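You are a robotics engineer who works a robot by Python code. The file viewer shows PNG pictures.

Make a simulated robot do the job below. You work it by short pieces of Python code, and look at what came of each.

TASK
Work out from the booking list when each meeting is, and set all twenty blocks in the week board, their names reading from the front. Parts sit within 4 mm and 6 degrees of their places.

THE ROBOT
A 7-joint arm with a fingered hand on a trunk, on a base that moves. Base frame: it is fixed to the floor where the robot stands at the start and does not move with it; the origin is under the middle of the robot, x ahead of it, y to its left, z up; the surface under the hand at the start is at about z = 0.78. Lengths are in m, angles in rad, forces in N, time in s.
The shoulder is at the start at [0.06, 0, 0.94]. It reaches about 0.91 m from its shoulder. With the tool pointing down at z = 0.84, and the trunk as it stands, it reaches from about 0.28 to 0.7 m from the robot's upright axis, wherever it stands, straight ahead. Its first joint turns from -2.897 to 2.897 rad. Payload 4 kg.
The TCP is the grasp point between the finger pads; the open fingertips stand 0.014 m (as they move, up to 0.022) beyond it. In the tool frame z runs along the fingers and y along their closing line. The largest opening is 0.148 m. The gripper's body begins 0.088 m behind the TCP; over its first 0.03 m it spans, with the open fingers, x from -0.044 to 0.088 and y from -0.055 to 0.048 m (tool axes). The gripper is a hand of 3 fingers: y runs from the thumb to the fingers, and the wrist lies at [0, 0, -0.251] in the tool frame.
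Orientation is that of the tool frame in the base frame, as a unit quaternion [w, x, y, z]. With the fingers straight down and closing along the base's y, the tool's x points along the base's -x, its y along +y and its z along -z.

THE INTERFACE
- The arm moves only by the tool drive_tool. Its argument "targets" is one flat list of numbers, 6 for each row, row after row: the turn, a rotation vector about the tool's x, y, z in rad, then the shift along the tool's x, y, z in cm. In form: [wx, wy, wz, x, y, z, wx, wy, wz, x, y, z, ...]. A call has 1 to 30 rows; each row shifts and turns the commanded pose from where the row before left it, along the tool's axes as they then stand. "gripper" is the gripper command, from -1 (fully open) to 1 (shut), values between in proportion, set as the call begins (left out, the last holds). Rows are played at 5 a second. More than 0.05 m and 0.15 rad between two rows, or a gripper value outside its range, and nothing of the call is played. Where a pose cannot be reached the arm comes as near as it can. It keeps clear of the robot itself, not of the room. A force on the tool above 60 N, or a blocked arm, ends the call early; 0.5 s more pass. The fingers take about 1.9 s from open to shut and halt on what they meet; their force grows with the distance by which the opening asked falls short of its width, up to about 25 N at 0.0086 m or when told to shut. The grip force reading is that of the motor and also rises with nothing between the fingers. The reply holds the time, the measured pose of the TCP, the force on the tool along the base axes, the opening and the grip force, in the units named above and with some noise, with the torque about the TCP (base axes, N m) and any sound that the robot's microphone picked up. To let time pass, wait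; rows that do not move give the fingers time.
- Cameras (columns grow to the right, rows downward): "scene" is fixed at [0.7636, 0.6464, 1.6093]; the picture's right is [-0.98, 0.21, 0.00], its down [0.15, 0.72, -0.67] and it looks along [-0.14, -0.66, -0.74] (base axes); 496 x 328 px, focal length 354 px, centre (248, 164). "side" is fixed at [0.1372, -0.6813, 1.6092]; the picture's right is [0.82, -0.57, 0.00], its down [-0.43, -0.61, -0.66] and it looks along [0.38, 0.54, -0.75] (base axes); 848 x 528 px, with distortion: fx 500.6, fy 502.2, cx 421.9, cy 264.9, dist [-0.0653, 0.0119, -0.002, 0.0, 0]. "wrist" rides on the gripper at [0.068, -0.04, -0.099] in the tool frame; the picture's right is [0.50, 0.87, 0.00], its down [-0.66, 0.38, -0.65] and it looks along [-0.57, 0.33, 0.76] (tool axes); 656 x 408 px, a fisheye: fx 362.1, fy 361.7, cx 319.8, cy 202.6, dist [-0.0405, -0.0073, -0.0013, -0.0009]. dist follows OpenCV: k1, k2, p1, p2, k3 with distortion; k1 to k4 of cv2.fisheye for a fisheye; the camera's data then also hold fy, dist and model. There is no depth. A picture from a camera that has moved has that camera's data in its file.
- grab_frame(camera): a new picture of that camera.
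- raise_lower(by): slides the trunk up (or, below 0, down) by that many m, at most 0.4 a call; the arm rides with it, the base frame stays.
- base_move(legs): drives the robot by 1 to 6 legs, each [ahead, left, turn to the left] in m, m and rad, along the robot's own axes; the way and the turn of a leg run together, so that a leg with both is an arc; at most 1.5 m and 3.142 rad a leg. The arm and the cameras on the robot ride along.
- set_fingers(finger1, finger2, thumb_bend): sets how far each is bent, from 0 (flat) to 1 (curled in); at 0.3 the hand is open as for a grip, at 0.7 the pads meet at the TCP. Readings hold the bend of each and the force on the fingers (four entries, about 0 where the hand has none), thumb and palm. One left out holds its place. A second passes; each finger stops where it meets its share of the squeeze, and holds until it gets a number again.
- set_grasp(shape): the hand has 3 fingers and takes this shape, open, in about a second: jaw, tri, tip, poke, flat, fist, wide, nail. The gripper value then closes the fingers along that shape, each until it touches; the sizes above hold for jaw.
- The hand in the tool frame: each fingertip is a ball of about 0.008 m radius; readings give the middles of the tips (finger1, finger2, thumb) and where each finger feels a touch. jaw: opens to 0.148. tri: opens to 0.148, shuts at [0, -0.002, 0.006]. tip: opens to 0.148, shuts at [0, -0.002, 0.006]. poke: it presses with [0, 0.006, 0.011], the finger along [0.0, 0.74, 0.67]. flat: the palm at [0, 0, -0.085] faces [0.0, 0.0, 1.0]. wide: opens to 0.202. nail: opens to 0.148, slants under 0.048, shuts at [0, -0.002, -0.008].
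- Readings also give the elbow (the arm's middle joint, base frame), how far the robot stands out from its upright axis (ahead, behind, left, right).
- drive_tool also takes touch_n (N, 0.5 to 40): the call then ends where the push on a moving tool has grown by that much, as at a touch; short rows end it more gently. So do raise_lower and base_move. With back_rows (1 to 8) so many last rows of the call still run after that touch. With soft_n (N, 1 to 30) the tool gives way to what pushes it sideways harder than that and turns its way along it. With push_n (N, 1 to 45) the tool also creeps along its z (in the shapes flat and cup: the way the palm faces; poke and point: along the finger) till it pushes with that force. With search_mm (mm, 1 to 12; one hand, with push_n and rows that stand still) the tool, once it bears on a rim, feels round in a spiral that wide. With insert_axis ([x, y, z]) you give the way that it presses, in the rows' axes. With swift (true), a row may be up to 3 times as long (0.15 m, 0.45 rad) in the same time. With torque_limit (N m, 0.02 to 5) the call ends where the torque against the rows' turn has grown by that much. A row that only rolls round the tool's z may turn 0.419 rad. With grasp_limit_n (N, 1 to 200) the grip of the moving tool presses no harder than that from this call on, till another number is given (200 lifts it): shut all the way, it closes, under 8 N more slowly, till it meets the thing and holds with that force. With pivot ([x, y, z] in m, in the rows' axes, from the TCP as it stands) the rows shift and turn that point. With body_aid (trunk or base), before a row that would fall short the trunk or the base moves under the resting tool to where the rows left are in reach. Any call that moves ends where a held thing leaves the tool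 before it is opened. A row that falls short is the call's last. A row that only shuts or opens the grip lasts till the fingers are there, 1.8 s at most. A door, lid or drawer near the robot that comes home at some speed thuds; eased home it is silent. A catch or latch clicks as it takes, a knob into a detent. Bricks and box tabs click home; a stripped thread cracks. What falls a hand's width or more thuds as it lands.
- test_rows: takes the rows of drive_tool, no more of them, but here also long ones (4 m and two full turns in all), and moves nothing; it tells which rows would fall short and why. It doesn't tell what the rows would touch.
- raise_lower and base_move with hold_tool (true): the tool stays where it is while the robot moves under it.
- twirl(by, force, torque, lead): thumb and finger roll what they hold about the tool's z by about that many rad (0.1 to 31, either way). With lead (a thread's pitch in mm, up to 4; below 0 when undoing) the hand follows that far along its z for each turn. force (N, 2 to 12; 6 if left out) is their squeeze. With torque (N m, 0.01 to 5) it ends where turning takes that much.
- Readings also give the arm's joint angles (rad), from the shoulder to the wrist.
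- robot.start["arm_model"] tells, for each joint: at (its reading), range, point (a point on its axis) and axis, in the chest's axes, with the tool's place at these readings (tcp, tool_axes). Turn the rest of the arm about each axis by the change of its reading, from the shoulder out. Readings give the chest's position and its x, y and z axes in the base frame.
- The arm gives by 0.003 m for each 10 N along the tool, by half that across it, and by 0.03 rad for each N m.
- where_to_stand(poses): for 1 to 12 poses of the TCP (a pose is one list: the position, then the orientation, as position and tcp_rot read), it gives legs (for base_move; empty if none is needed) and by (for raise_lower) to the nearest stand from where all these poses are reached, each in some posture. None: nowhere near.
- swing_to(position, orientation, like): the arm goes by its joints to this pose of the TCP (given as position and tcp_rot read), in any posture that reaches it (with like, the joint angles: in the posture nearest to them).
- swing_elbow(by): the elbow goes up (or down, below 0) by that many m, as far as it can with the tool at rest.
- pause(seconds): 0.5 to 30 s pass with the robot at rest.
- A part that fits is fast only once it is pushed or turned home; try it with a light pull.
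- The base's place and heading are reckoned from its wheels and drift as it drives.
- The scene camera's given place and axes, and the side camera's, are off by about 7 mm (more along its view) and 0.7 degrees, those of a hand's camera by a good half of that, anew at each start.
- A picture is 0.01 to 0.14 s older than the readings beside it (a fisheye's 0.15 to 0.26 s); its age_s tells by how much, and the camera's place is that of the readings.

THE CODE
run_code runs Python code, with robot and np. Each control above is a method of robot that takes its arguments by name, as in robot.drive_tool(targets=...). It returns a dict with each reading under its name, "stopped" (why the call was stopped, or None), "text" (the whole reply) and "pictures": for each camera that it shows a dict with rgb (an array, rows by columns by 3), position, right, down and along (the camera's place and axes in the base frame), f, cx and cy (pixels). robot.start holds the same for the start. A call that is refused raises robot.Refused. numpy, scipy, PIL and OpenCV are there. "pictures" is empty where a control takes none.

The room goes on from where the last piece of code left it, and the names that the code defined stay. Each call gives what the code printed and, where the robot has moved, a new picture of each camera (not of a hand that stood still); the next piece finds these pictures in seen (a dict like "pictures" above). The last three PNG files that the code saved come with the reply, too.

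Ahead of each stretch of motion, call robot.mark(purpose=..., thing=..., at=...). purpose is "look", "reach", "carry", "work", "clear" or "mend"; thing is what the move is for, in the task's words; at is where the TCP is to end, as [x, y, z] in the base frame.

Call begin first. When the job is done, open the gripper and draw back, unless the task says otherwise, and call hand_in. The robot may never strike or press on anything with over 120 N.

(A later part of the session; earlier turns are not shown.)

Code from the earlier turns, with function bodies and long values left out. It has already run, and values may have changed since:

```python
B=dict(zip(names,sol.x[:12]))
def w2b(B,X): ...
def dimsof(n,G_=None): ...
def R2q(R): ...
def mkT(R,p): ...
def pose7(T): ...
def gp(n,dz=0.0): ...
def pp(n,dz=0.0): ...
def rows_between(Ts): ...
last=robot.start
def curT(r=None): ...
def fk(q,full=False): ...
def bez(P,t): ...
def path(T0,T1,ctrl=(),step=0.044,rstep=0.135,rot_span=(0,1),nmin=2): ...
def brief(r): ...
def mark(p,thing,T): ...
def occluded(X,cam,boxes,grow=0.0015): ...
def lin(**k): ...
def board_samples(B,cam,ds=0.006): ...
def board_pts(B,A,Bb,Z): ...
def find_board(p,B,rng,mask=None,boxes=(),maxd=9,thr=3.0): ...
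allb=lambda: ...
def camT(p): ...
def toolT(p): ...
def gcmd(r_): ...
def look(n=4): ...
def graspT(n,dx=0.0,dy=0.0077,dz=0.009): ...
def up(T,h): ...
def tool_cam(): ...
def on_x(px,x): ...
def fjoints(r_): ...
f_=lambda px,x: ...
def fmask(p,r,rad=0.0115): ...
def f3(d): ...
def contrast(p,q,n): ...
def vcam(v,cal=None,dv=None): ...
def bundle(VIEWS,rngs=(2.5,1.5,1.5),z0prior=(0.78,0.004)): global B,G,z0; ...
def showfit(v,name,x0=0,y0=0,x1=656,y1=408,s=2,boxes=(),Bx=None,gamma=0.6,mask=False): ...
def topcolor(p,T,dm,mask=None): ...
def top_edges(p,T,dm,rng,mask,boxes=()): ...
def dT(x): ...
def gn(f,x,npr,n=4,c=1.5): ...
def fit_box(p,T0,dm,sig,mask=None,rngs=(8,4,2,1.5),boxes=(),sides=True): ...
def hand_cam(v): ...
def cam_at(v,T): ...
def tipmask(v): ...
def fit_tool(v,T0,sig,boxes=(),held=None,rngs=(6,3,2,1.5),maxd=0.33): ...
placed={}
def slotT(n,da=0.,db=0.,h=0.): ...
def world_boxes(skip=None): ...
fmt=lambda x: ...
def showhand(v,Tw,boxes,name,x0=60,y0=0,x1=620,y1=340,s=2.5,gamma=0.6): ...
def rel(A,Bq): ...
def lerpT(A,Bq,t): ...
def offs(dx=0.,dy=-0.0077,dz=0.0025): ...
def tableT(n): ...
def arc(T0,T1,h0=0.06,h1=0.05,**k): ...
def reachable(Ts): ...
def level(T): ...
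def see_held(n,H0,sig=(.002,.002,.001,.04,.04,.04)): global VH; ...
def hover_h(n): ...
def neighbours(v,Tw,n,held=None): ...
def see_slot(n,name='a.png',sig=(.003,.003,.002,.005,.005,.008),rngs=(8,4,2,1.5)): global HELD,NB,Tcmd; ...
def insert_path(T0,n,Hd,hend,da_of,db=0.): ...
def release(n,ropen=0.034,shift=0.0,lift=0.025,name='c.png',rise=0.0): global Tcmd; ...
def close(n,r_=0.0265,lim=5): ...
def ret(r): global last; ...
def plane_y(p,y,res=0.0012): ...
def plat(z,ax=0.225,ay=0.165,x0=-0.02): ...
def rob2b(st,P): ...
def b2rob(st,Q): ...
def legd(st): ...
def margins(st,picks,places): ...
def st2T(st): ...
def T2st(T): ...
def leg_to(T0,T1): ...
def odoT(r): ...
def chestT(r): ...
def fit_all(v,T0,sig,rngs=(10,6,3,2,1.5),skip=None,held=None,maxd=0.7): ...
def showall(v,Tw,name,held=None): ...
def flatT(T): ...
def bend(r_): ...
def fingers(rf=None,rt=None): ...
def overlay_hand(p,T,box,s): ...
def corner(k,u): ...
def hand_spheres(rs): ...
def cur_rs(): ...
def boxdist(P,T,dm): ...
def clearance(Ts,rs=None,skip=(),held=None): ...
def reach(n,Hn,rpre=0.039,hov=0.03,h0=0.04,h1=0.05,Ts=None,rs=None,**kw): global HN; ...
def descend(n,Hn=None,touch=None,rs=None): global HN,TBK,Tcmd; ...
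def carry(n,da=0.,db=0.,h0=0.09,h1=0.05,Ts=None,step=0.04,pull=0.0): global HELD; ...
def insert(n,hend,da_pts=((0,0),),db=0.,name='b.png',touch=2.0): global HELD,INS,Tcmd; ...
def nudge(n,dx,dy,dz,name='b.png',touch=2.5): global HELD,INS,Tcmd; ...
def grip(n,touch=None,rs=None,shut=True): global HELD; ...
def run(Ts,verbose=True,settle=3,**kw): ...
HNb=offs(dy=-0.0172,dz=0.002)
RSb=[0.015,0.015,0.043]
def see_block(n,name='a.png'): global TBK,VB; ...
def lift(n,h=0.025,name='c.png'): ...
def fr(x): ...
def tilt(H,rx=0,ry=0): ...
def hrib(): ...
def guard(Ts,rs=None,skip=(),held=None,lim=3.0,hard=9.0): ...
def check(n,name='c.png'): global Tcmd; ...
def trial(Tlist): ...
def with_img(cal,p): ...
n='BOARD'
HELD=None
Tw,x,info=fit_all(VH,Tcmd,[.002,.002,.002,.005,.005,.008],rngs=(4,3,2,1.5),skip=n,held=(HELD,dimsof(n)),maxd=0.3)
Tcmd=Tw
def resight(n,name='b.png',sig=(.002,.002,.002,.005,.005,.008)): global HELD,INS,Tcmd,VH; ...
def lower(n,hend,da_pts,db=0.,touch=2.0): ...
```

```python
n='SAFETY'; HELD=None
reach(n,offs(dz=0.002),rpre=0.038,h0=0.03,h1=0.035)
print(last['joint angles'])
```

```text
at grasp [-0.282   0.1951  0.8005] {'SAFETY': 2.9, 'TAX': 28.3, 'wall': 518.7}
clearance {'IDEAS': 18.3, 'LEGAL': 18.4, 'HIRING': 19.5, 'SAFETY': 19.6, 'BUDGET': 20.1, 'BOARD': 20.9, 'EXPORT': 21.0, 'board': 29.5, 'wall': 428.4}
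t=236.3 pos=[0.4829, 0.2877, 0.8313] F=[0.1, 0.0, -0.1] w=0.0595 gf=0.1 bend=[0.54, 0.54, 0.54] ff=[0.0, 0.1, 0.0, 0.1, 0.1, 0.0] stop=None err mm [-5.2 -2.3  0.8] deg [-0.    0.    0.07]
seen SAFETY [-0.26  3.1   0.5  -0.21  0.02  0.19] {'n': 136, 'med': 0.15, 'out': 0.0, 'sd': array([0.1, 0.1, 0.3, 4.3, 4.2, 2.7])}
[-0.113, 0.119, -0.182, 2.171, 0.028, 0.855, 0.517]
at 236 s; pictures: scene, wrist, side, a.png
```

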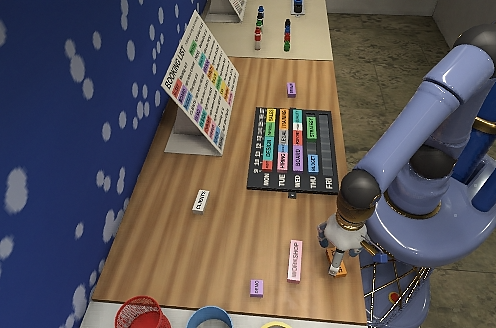

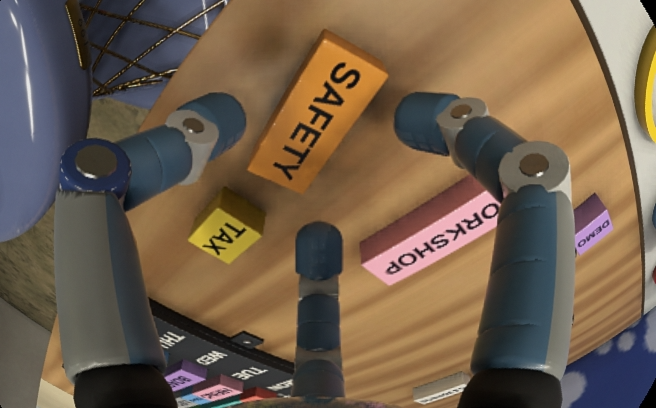

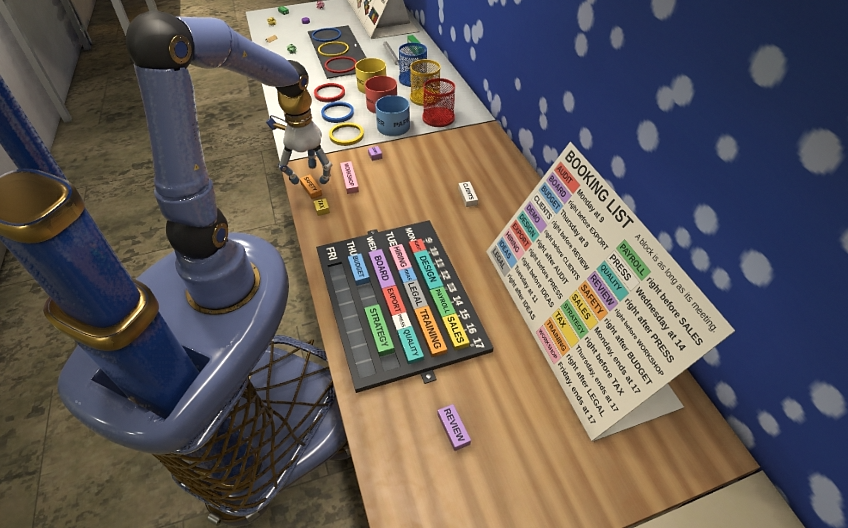

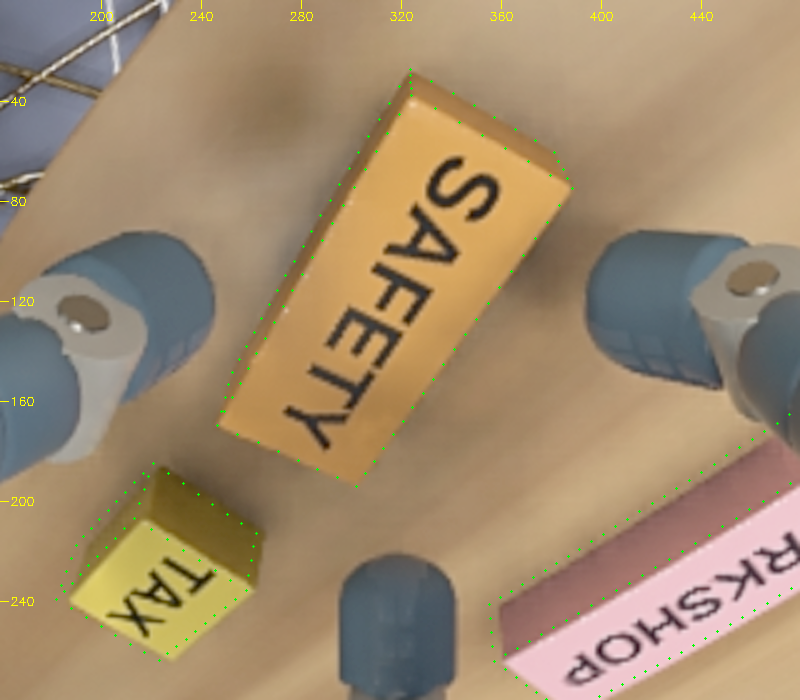

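```python
HN=offs(dy=-0.0072,dz=0.0022)
grip(n)
carry(n,da=0.0004,pull=0.0,h0=0.075,h1=0.045)
Tw,x,info=fit_all(VH,Tcmd,[.002,.002,.002,.005,.005,.008],rngs=(4,3,2,1.5),skip=n,held=(HELD,dimsof(n)),maxd=0.3); print(fmt(x),info); print(rel(slotT(n),Tw@HELD))
```

```text
clearance {'TAX': 28.7, 'wall': 519.3}
t=237.8 pos=[0.4855, 0.2866, 0.8008] F=[0.1, 0.7, -0.1] w=0.0595 gf=0.1 bend=[0.54, 0.54, 0.54] ff=[0.1, 0.0, 0.0, 0.0, 0.0, 0.1] stop=None err mm [-2.1 -3.5  0.1] deg [ 0.    0.16 -0.13]
before closing [ 0.42  0.37  0.08 -0.21 -0.03  0.33] {'n': 104, 'med': 0.14, 'out': 0.0, 'sd': array([0.2, 0.1, 0.3, 4.7, 5.2, 2.8])}
t=239.1 pos=[0.4855, 0.2866, 0.8008] F=[0.5, 0.6, -0.1] w=0.0410 gf=4.6 bend=[0.62, 0.62, 0.58] ff=[2.3, 2.3, 0.0, 0.0, 4.6, 0.0] stop=None err mm [-2.1 -3.5  0.1] deg [ 0.    0.16 -0.13]
tips [[0.0203, 0.0129, 0.0054], [-0.0199, 0.0127, 0.0051], [0.0005, -0.029, 0.0066]] touch [[0.0205, 0.0074, 0.005], [-0.0204, 0.0072, 0.0055], [0.0004, -0.023, 0.0065]]
held [-1.5  -1.08  0.43 -0.46 -3.32 -0.18] {'n': 64, 'med': 0.19, 'out': 0.0, 'sd': array([ 0.3,  0.1,  0.4,  9.5, 10.2,  3.4])} z 0.0018
clearance {'BUDGET': 5.4, 'STRATEGY': 8.7, 'BOARD': 14.5, 'TAX': 14.7, 'EXPORT': 14.7, 'board': 15.9, 'wall': 477.4}
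t=242.5 pos=[0.4233, -0.106, 0.8321] F=[-0.5, -0.8, -0.8] w=0.0399 gf=5.6 bend=[0.62, 0.62, 0.58] ff=[2.3, 2.9, 0.1, 0.0, 5.2, 0.0] stop=None err mm [-0.8 -5.7 -0.6] deg [-0.07  0.09  0.44]
tips [[0.0203, 0.0129, 0.0054], [-0.0198, 0.0117, 0.004], [0.0005, -0.029, 0.0066]] touch [[0.0197, 0.0066, 0.0049], [-0.0199, 0.0072, 0.0049], [0.0007, -0.0231, 0.0056]] [0.506, 0.143, -0.845, 2.194, 0.14, 0.855, -0.613] [0.1299, 0.0965, 0.9381]
held [ 1.43 -0.36 -0.42  1.56  2.5  -0.11] {'n': 91, 'med': 0.14, 'out': 0.0, 'sd': array([0.1, 0.1, 0.3, 8. , 6.3, 2.8])} z 0.0021
tool [-0.4   4.42  1.12  0.12 -0.04 -0.5 ] {'n': 92, 'med': 0.09, 'out': 0.01, 'sd': array([0.4, 0.2, 0.4, 2.5, 1.8, 1.8])}
block in slot frame [ 2.33  4.05 23.56  0.99 -0.86  0.24]
  neighbour STRATEGY [ 1.63 -0.35  0.21  0.01 -0.05  0.05] was [ 1.32 -0.41] n 104 sd [0.4 0.1]
  neighbour BUDGET [-0.98 -0.29  0.05  0.   -0.02  0.04] was [-0.52 -0.39] n 32 sd [0.1 0.2]
[-0.26  0.    0.47  0.04 -0.    0.08] {'n': 674, 'med': 0.12, 'out': 0.01, 'sd': array([0.2, 0.1, 0.1, 1.5, 1.3, 1. ])}
[ 2.58  4.05 23.1   0.95 -0.86  0.17]
at 243 s; pictures: scene, wrist, side, a.png
```

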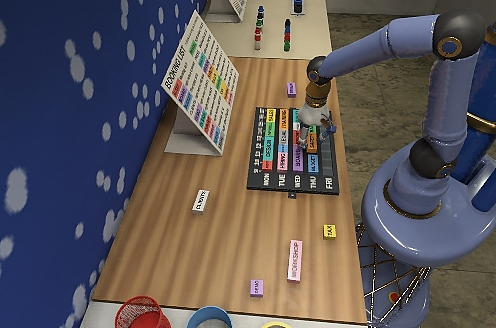

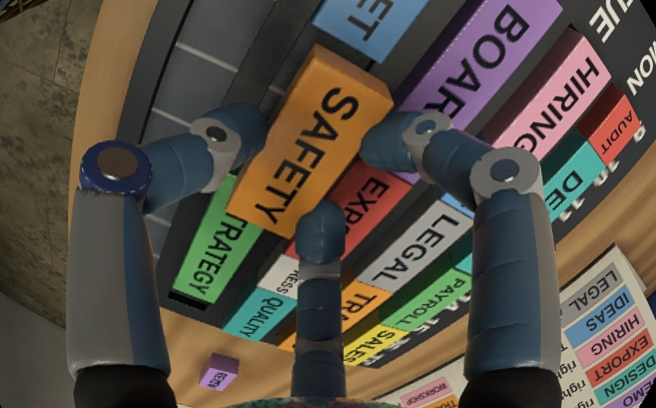

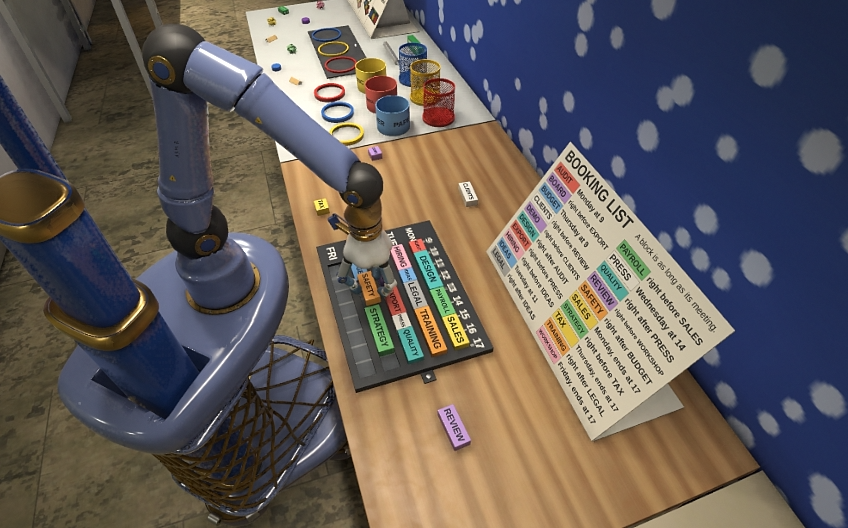

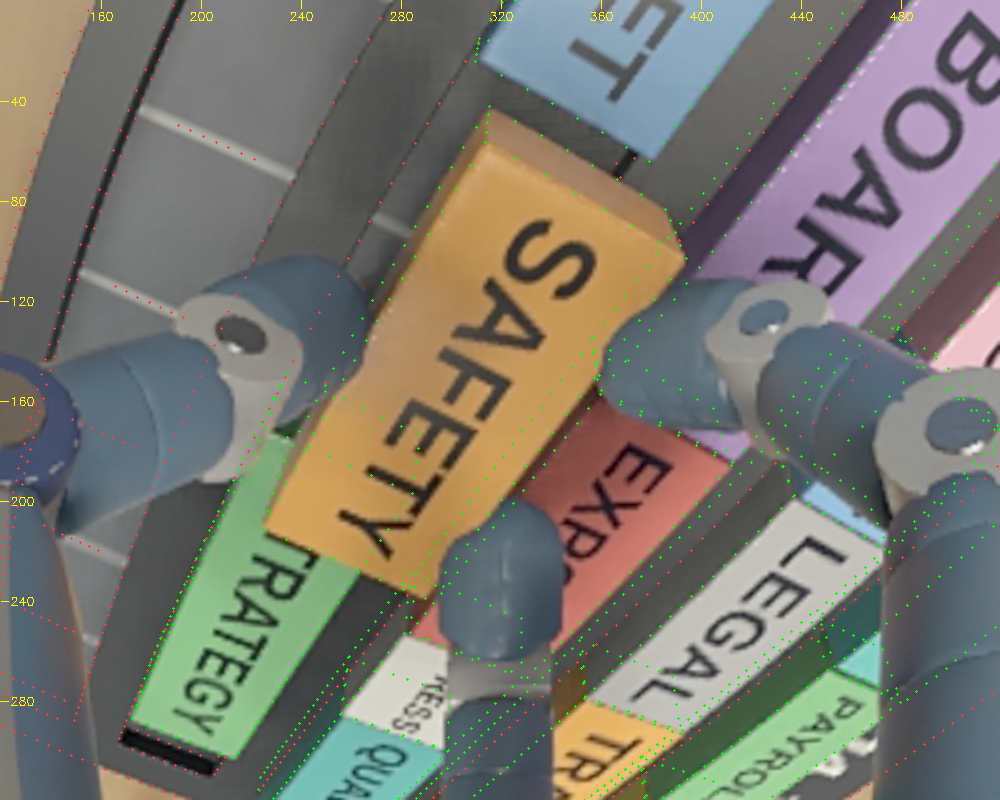

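```python
Tcmd=Tw
Tq=slotT(n,0.0005,-0.0004,0.021)@np.linalg.inv(HELD)
mark('carry',n+' block',up(Tq,-0.019)); r=run([Tcmd,lerpT(Tcmd,Tq,0.5),Tq])
resight(n)
```

```text
t=243.8 pos=[0.4211, -0.1, 0.8291] F=[0.5, 0.5, 0.5] w=0.0401 gf=4.7 bend=[0.62, 0.62, 0.58] ff=[2.5, 2.7, 0.0, 0.0, 5.2, 0.0] stop=None err mm [-4.2 -0.8  0.3] deg [ 0.04 -0.25 -0.3 ]
held [-0.06 -0.03  0.11  0.2   0.14  0.01] {'n': 61, 'med': 0.12, 'out': 0.0, 'sd': array([ 0.2,  0.1,  0.4, 12.5,  7.6,  3. ])}
tool [ 1.28 -0.44 -0.24 -0.11  0.18  0.14] {'n': 591, 'med': 0.14, 'out': 0.01, 'sd': array([0.2, 0.1, 0.2, 1.5, 1.3, 1.1])}
block in slot frame [-0.87 -0.07 21.36  0.31  0.31 -0.14]
at 244 s; pictures: scene, wrist, side, b.png
```

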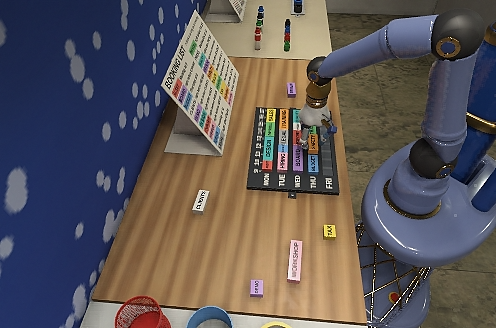

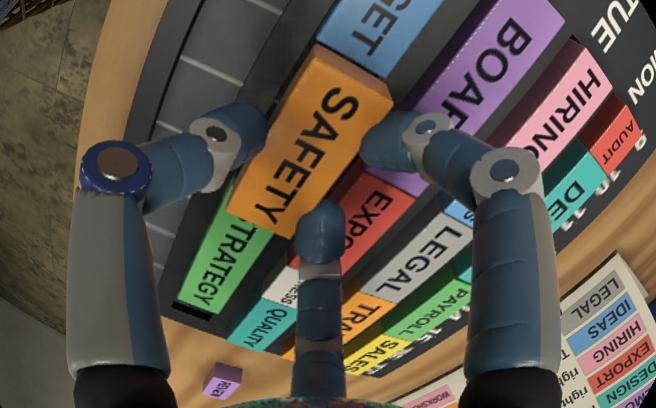

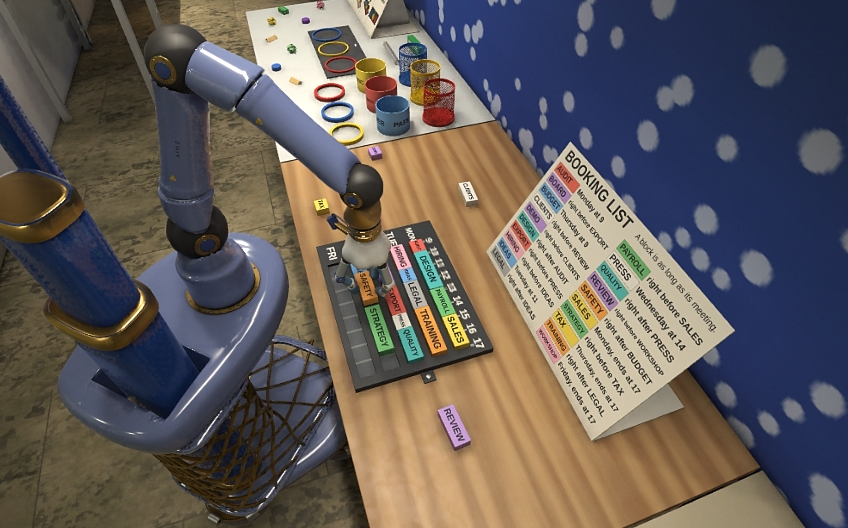

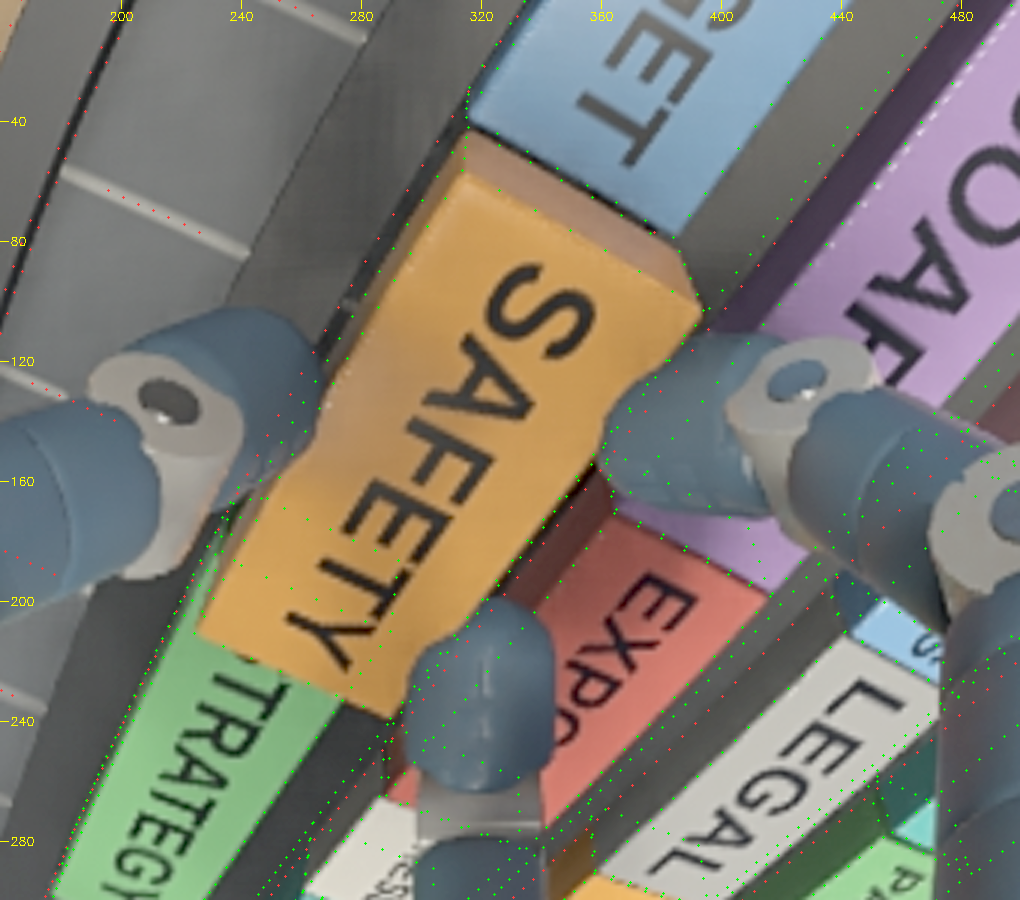

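```python
lower(n,0.0115,[(17,-0.2),(11.5,-0.2)],db=0.0002)
```

```text
t=245.4 pos=[0.4204, -0.1013, 0.8214] F=[-0.1, -0.6, 0.1] w=0.0399 gf=5.1 bend=[0.62, 0.62, 0.59] ff=[2.1, 2.3, 0.0, 0.1, 4.3, 0.0] stop=None err mm [-4.5 -2.9  2.2] deg [-0.29  0.06 -0.22]
held [0.09 0.3  0.02 0.07 0.65 0.17] {'n': 65, 'med': 0.1, 'out': 0.0, 'sd': array([ 0.2,  0.1,  0.4, 12.1,  7.2,  2.9])}
tool [-0.48 -0.77 -0.3   0.12 -0.18  0.1 ] {'n': 597, 'med': 0.16, 'out': 0.02, 'sd': array([0.2, 0.1, 0.2, 1.5, 1.2, 1.1])}
block in slot frame [ 0.37 -0.67 11.85 -0.05  0.46  0.07]
at 245 s; pictures: scene, wrist, side, b.png
```

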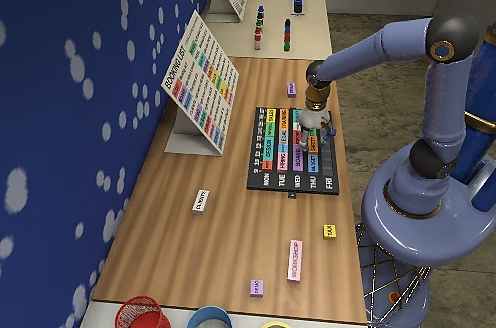

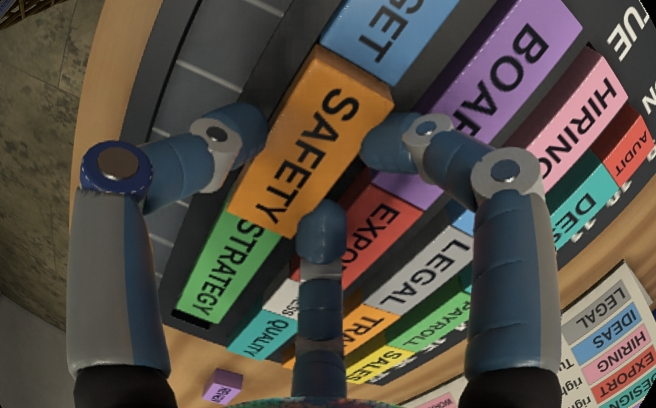

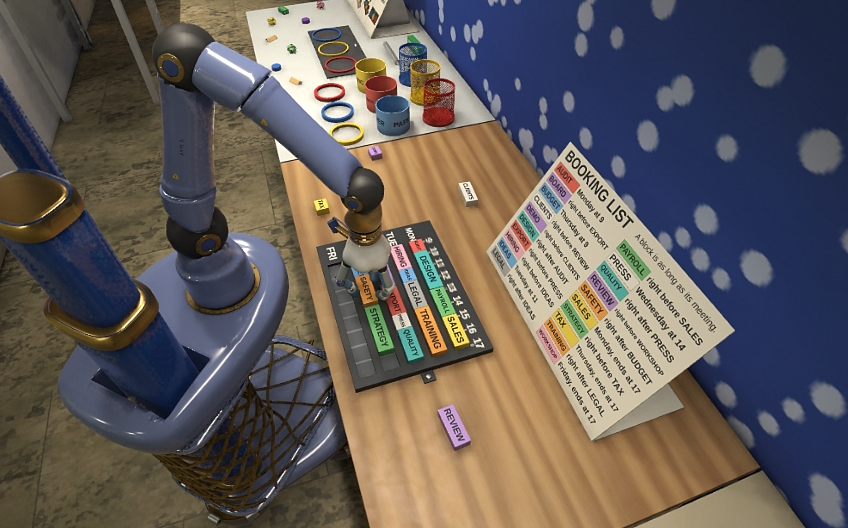

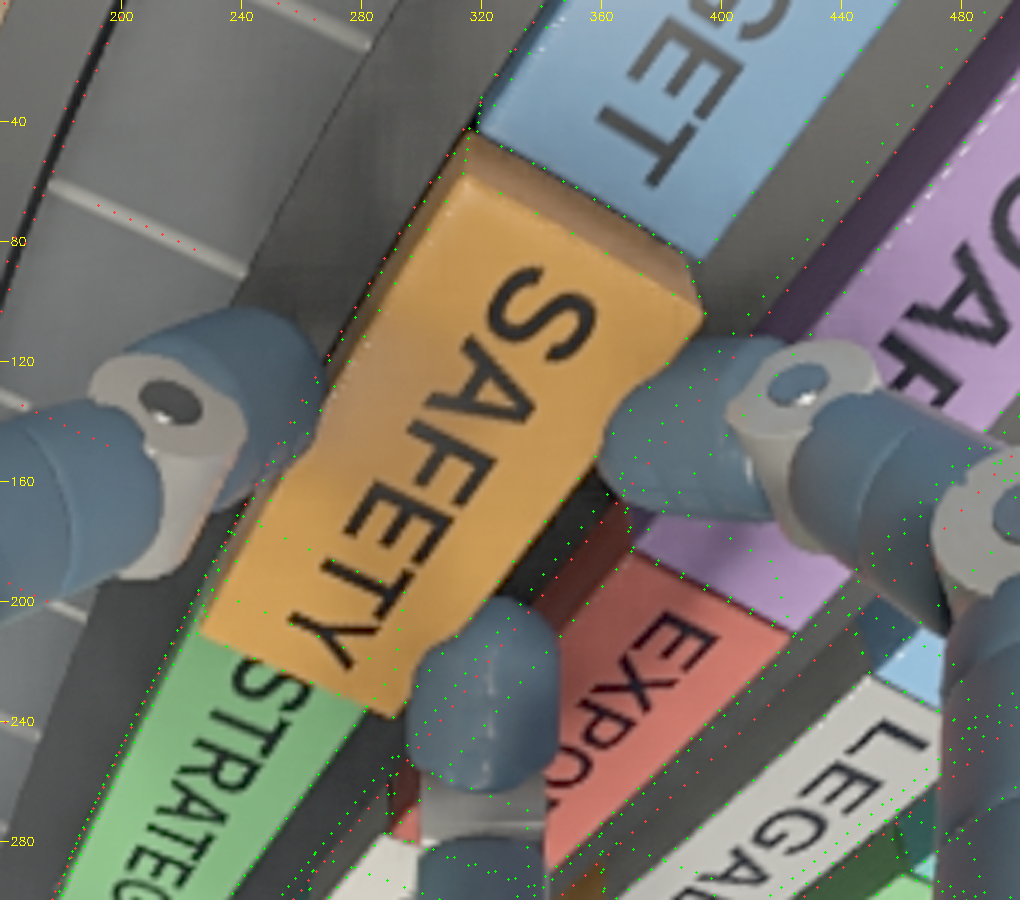

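```python
print(hrib())
insert(n,hrib()+0.0008,[(10,-0.1),(5,-0.6)],db=0.0003)
```

```text
0.001593015630184129
t=247.4 pos=[0.4206, -0.0991, 0.8119] F=[1.1, 0.3, 0.4] w=0.0398 gf=5.5 bend=[0.62, 0.62, 0.58] ff=[2.5, 2.1, 0.0, 0.1, 4.6, 0.0] stop=None err mm [-4.1 -1.3  1.8] deg [ 0.31 -0.19 -0.05]
touch [[0.02, 0.0079, 0.0045], [-0.0199, 0.0071, 0.0048], [-0.0007, -0.0233, 0.0062]]
held [-0.   -0.08 -0.02  0.09  0.21  0.13] {'n': 65, 'med': 0.08, 'out': 0.0, 'sd': array([ 0.2,  0.1,  0.5, 14.4,  7.7,  2.9])}
tool [ 0.19 -0.18  0.05 -0.08  0.35 -0.02] {'n': 61, 'med': 0.11, 'out': 0.08, 'sd': array([0.4, 0.3, 0.4, 2.9, 1.9, 4.1])}
block in slot frame [-0.8  -0.55  2.32  0.17  0.57  0.15]
at 247 s; pictures: scene, wrist, side, b.png
```

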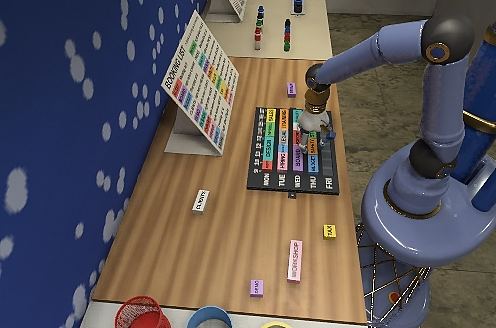

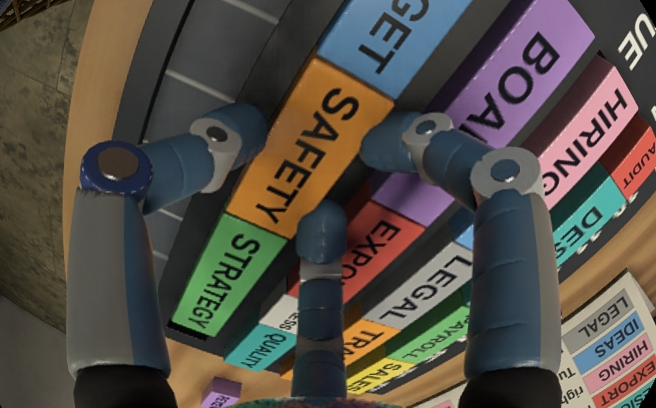

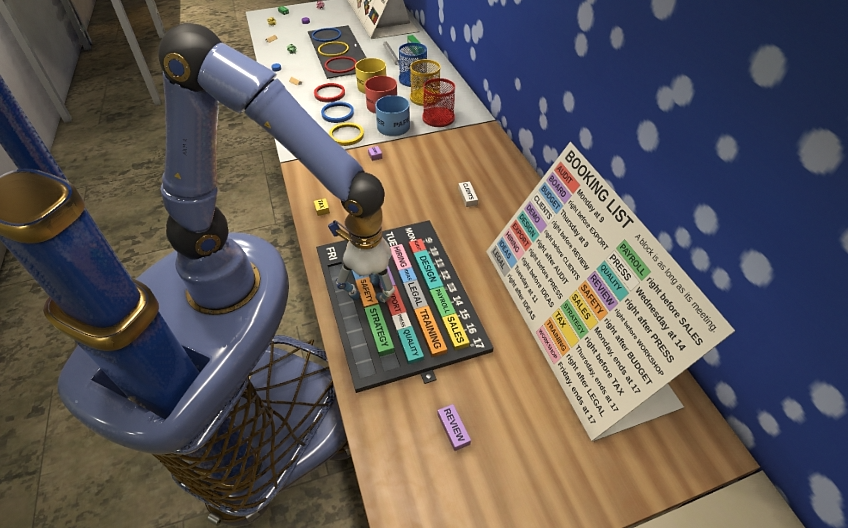

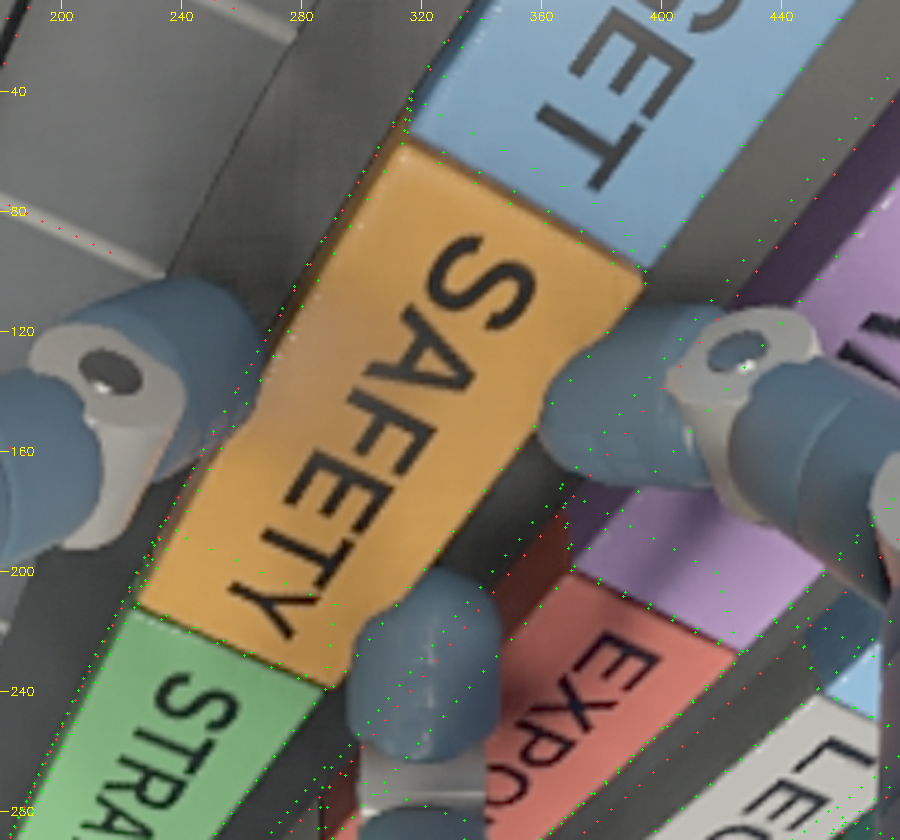

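```python
TXY=Tcmd[:2,3].copy()
release(n,0.032,shift=0.0005,rise=0.001)
assert abs(rel(slotT(n),placed[n])[0])<2.5
n='TAX'; HELD=None
mark('reach',n+' block',tableT(n)@np.linalg.inv(HNb))
fingers(0.015,0.043)
reach(n,HNb,rpre=None,rs=RSb,h0=0.03,h1=0.035)
print(last['joint angles'],last['fingertips'])
```

```text
t=249.1 pos=[0.4205, -0.0994, 0.8359] F=[0.5, 0.2, 0.9] w=0.0475 gf=0.1 bend=[0.57, 0.57, 0.58] ff=[0.1, 0.0, 0.1, 0.0, 0.1, 0.0] stop=None err mm [-3.6 -2.  -0.1] deg [-0.   -0.01 -0.06]
tool [ 0.03 -0.33  0.21  0.03  0.05 -0.08] {'n': 71, 'med': 0.07, 'out': 0.0, 'sd': array([0.4, 0.3, 0.4, 3. , 1.9, 3. ])}
PLACED SAFETY [-0.67  0.25  0.17 -0.12  0.18  0.57] {'n': 82, 'med': 0.07, 'out': 0.0, 'sd': array([ 0.2,  0.1,  0.6, 19.1,  9.9,  3.3])}
  if flat [-0.62  0.29  0.    0.    0.01  0.55] 0.08 0.0
  neighbour STRATEGY [ 1.55 -0.47  0.16 -0.   -0.07 -0.02] was [ 1.32 -0.41] n 134 sd [0.3 0.1]
  neighbour BUDGET [-0.52 -0.37  0.04 -0.   -0.02  0.09] was [-0.52 -0.39] n 25 sd [1.  0.2]
t=250.4 pos=[0.4205, -0.0994, 0.8358] F=[0.4, 0.0, 0.9] w=0.0451 gf=0.1 bend=[0.6, 0.6, 0.51] ff=[0.0, 0.0, 0.1, 0.0, 0.1, 0.1] stop=None [0.1268, 0.0943, 0.542] [0.13, 0.0965, 0.9381] [0.261, 0.334, 0.321, 0.382] [0.45, 0.14, -0.901, 2.189, 0.134, 0.894, -0.602]
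tips [[0.023, 0.0132, 0.0082], [-0.0223, 0.0129, 0.0067], [0.0001, -0.0428, 0.0056]] touch None
at grasp [-0.1946  0.1739  0.8005] {'TAX': 0.9, 'wall': 505.9}
clearance {'SAFETY': 18.0, 'TAX': 18.8, 'EXPORT': 23.1, 'BOARD': 23.2, 'BUDGET': 24.9, 'board': 29.4, 'wall': 476.2}
t=253.1 pos=[0.4839, 0.1973, 0.8311] F=[0.8, 0.4, 0.9] w=0.0374 gf=0.1 bend=[0.66, 0.66, 0.51] ff=[0.0, 0.0, 0.0, 0.0, 0.1, 0.0] stop=None err mm [ 0.4 -2.9  0.6] deg [-0.09 -0.07  0.05]
seen TAX [ 1.13 -1.47  0.59 -0.02 -0.    1.51] {'n': 59, 'med': 0.1, 'out': 0.02, 'sd': array([0.3, 0.1, 0.6, 4.9, 4.6, 8. ])}
[-0.035, 0.037, -0.354, 2.278, 0.014, 0.829, 0.522] [[0.0149, 0.0081, 0.0066], [-0.0133, 0.0072, 0.0076], [0.0001, -0.0428, 0.0056]]
at 253 s; pictures: scene, wrist, side, c.png, a.png
```

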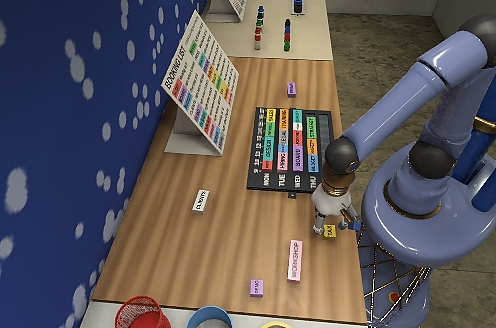

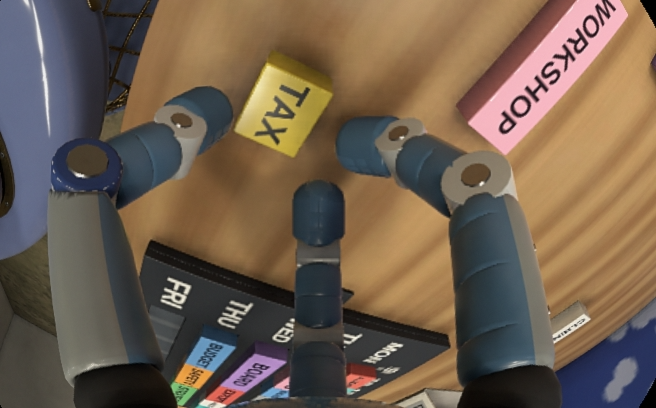

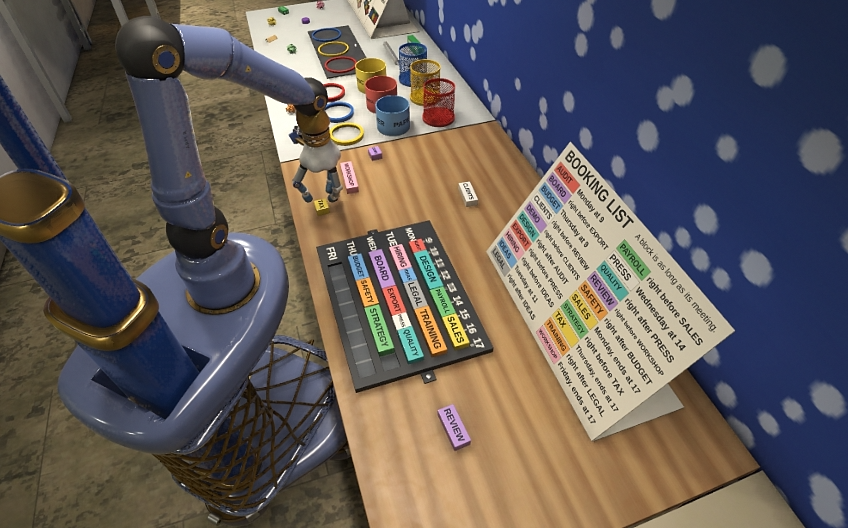

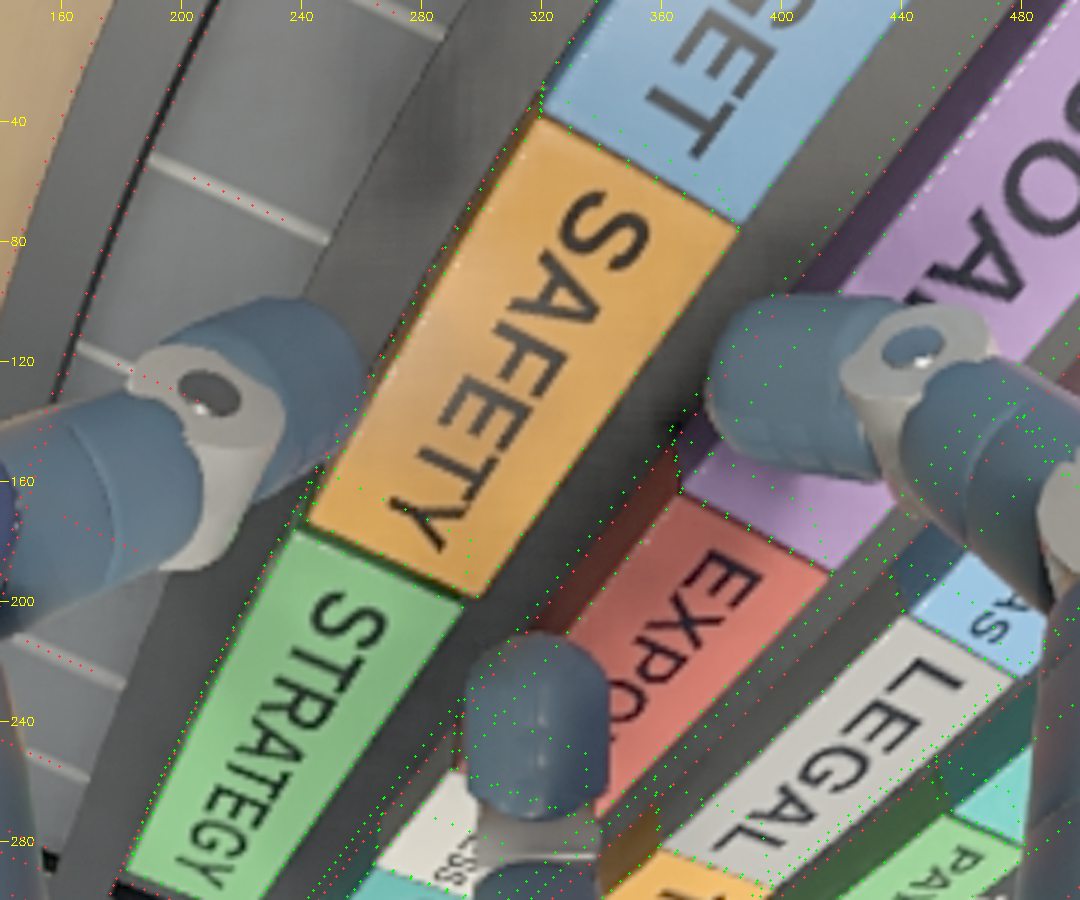

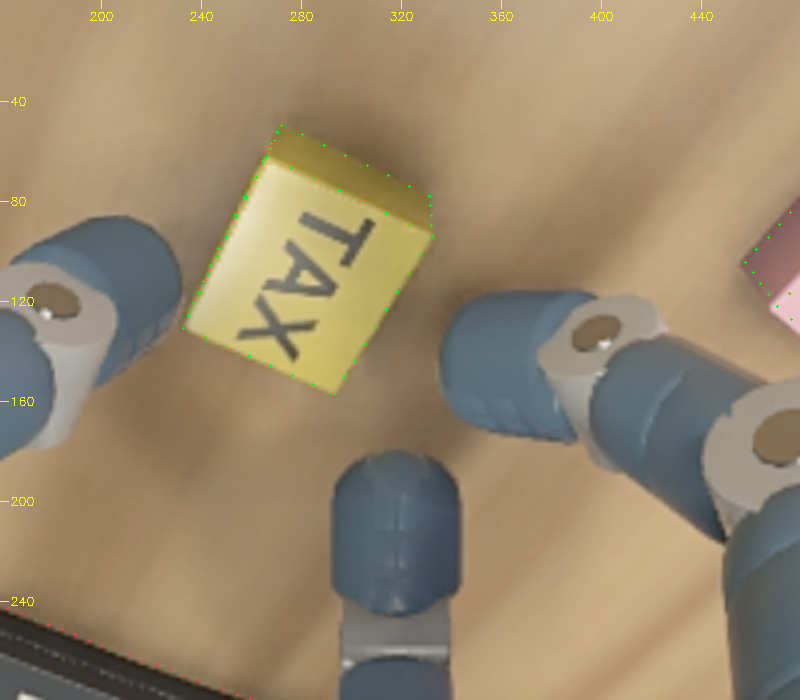

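```python
HN=offs(dy=-0.0177,dz=0.0025)
grip(n,touch=2.5,rs=RSb,shut=False)
print(last['fingertips'],last.get('touch'))
```

```text
clearance {'wall': 504.5}
t=255.6 pos=[0.4811, 0.1976, 0.8005] F=[-1.0, -0.6, 0.3] w=0.0374 gf=0.2 bend=[0.66, 0.66, 0.51] ff=[0.1, 0.1, 0.0, 0.1, 0.0, 0.1] stop=None err mm [-3.1 -2.9 -0.5] deg [-0.18 -0.14 -0.25]
before closing [-0.92  1.58  1.13 -0.07 -0.14 -0.04] {'n': 59, 'med': 0.16, 'out': 0.0, 'sd': array([0.2, 0.1, 0.4, 5.6, 5.1, 6.6])}
[[0.0149, 0.0081, 0.0066], [-0.0133, 0.0072, 0.0076], [0.0001, -0.0428, 0.0056]] None
at 256 s; pictures: scene, wrist, side
```

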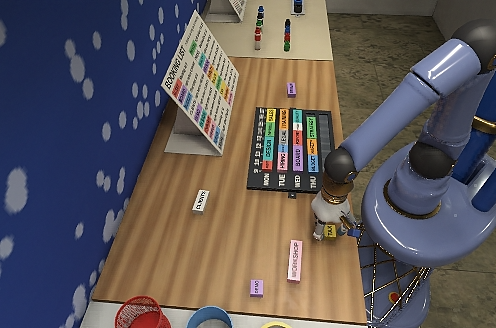

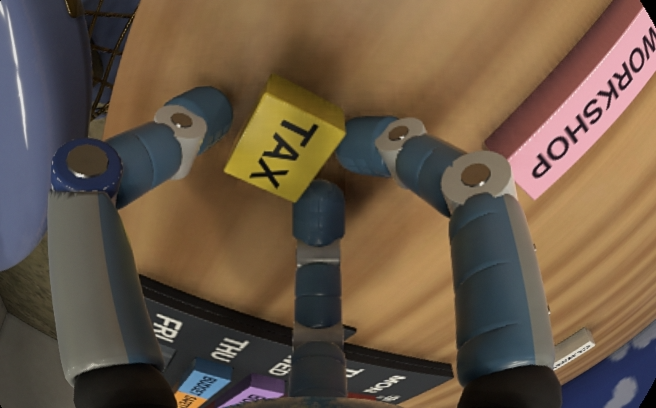

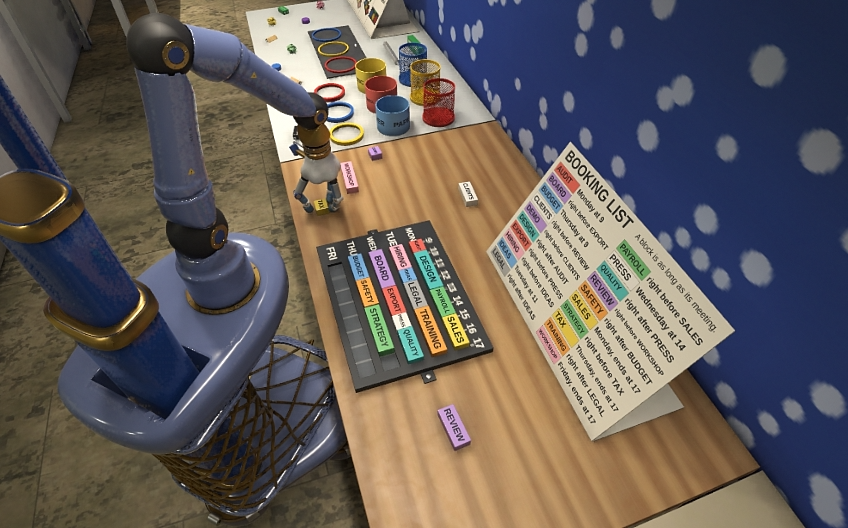

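```python
r=fingers(0.013,0.032)
HELD=see_held(n,offs(dx=-0.0008,dy=-0.0145,dz=0.0015))
print(r['finger forces'],r['finger_force'])
showhand(VH,Tcmd,[(Tcmd@HELD,dimsof(n))],'a.png',180,40,440,280,3)
```

```text
t=256.8 pos=[0.4811, 0.1976, 0.8007] F=[-0.8, 0.0, 0.3] w=0.0291 gf=3.7 bend=[0.66, 0.67, 0.56] ff=[2.1, 1.7, 0.1, 0.1, 3.9, 0.1] stop=None [0.1268, 0.0943, 0.542] [0.13, 0.0965, 0.9381] [0.411, 0.334, 0.322, 0.323] [-0.026, 0.094, -0.351, 2.33, 0.045, 0.721, 0.473]
tips [[0.0122, 0.0082, 0.0058], [-0.0121, 0.0079, 0.0055], [0.0002, -0.0349, 0.0068]] touch [[0.012, 0.0011, 0.0057], [-0.0124, 0.0009, 0.0059], [-0.0004, -0.029, 0.0071]]
held [-1.62  0.54 -0.28 -0.46 -0.35  0.21] {'n': 46, 'med': 0.14, 'out': 0.02, 'sd': array([ 0.3,  0.1,  0.5, 14.8,  9.6,  8.5])} z 0.0018
[2.1, 1.7, 0.1, 0.1, 3.9, 0.1] 3.7
at 257 s; pictures: scene, wrist, side, a.png
```

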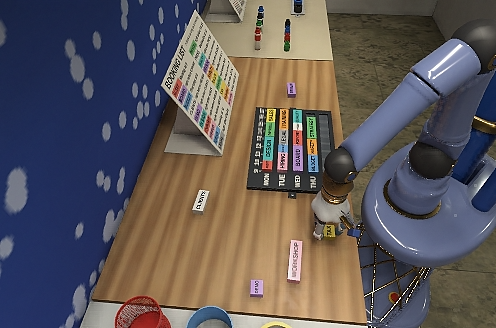

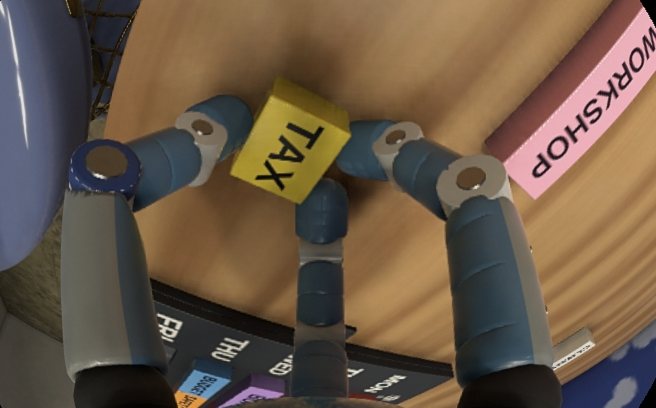

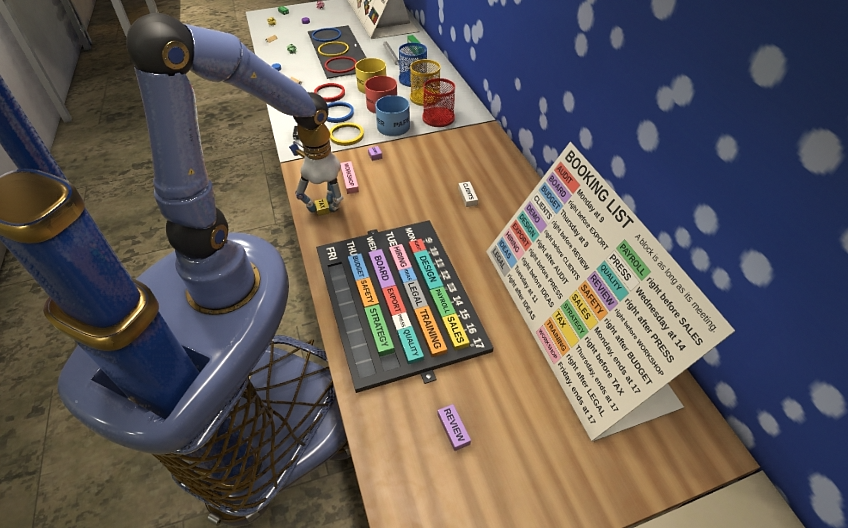

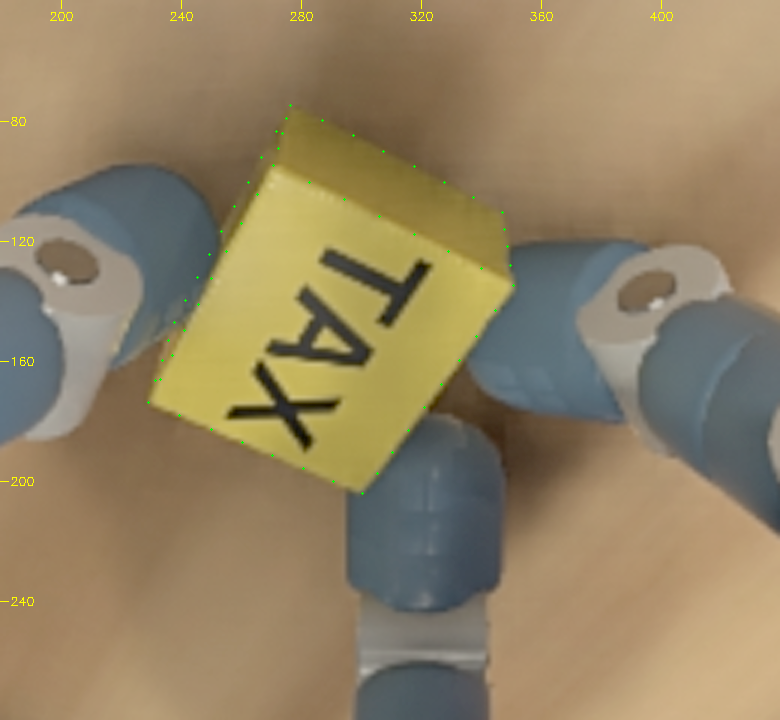

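```python
carry(n,da=0.003,pull=0.0,h0=0.08,h1=0.05)
Tw,x,info=fit_all(VH,Tcmd,[.002,.002,.002,.005,.005,.008],rngs=(4,3,2,1.5),skip=n,held=(HELD,dimsof(n)),maxd=0.3); print(fmt(x),info); print(rel(slotT(n),Tw@HELD))
```

```text
held [ 0.04  0.02 -0.07 -0.04 -0.06 -0.01] {'n': 44, 'med': 0.13, 'out': 0.02, 'sd': array([ 0.3,  0.1,  0.5, 15.6,  9.8,  8.5])} z 0.0018
clearance {'STRATEGY': 6.7, 'QUALITY': 13.7, 'board': 17.8, 'wall': 471.7}
t=260.5 pos=[0.3789, -0.2629, 0.8339] F=[0.3, 0.7, 0.5] w=0.0289 gf=4.1 bend=[0.67, 0.67, 0.56] ff=[2.0, 2.2, 0.0, 0.0, 4.2, 0.1] stop=None err mm [-4.  -3.9  1.2] deg [-0.09 -0.07  0.12]
tips [[0.0122, 0.0069, 0.0063], [-0.011, 0.007, 0.006], [-0.0004, -0.0358, 0.007]] touch [[0.0112, -0.0001, 0.006], [-0.0114, 0.0002, 0.0053], [0.0007, -0.0295, 0.0075]] [0.958, 0.49, -0.88, 1.831, 0.44, 1.026, -1.185] [0.13, 0.0964, 0.9381]
held [-0.13 -1.04  0.28  1.6   0.13  0.47] {'n': 43, 'med': 0.14, 'out': 0.0, 'sd': array([ 0.3,  0.1,  0.5, 20.6,  9.3,  8.7])} z 0.0016
tool [-1.72 -0.01 -0.81  0.13 -0.05  0.01] {'n': 57, 'med': 0.15, 'out': 0.0, 'sd': array([0.5, 0.3, 0.5, 3.9, 6.2, 3.3])}
block in slot frame [ 4.59 -1.05 26.12  0.97 -0.33  0.67]
  neighbour STRATEGY [ 1.18  0.21  0.1  -0.01 -0.05 -0.05] was [ 1.55 -0.47] n 46 sd [0.2 0.2]
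[-0.14 -0.44  0.68 -0.33 -0.13 -0.25] {'n': 279, 'med': 0.15, 'out': 0.03, 'sd': array([0.2, 0.1, 0.2, 1.9, 1.9, 1.3])}
[ 4.79 -1.49 25.36  1.3  -0.46  0.93]
at 261 s; pictures: scene, wrist, side, a.png
```

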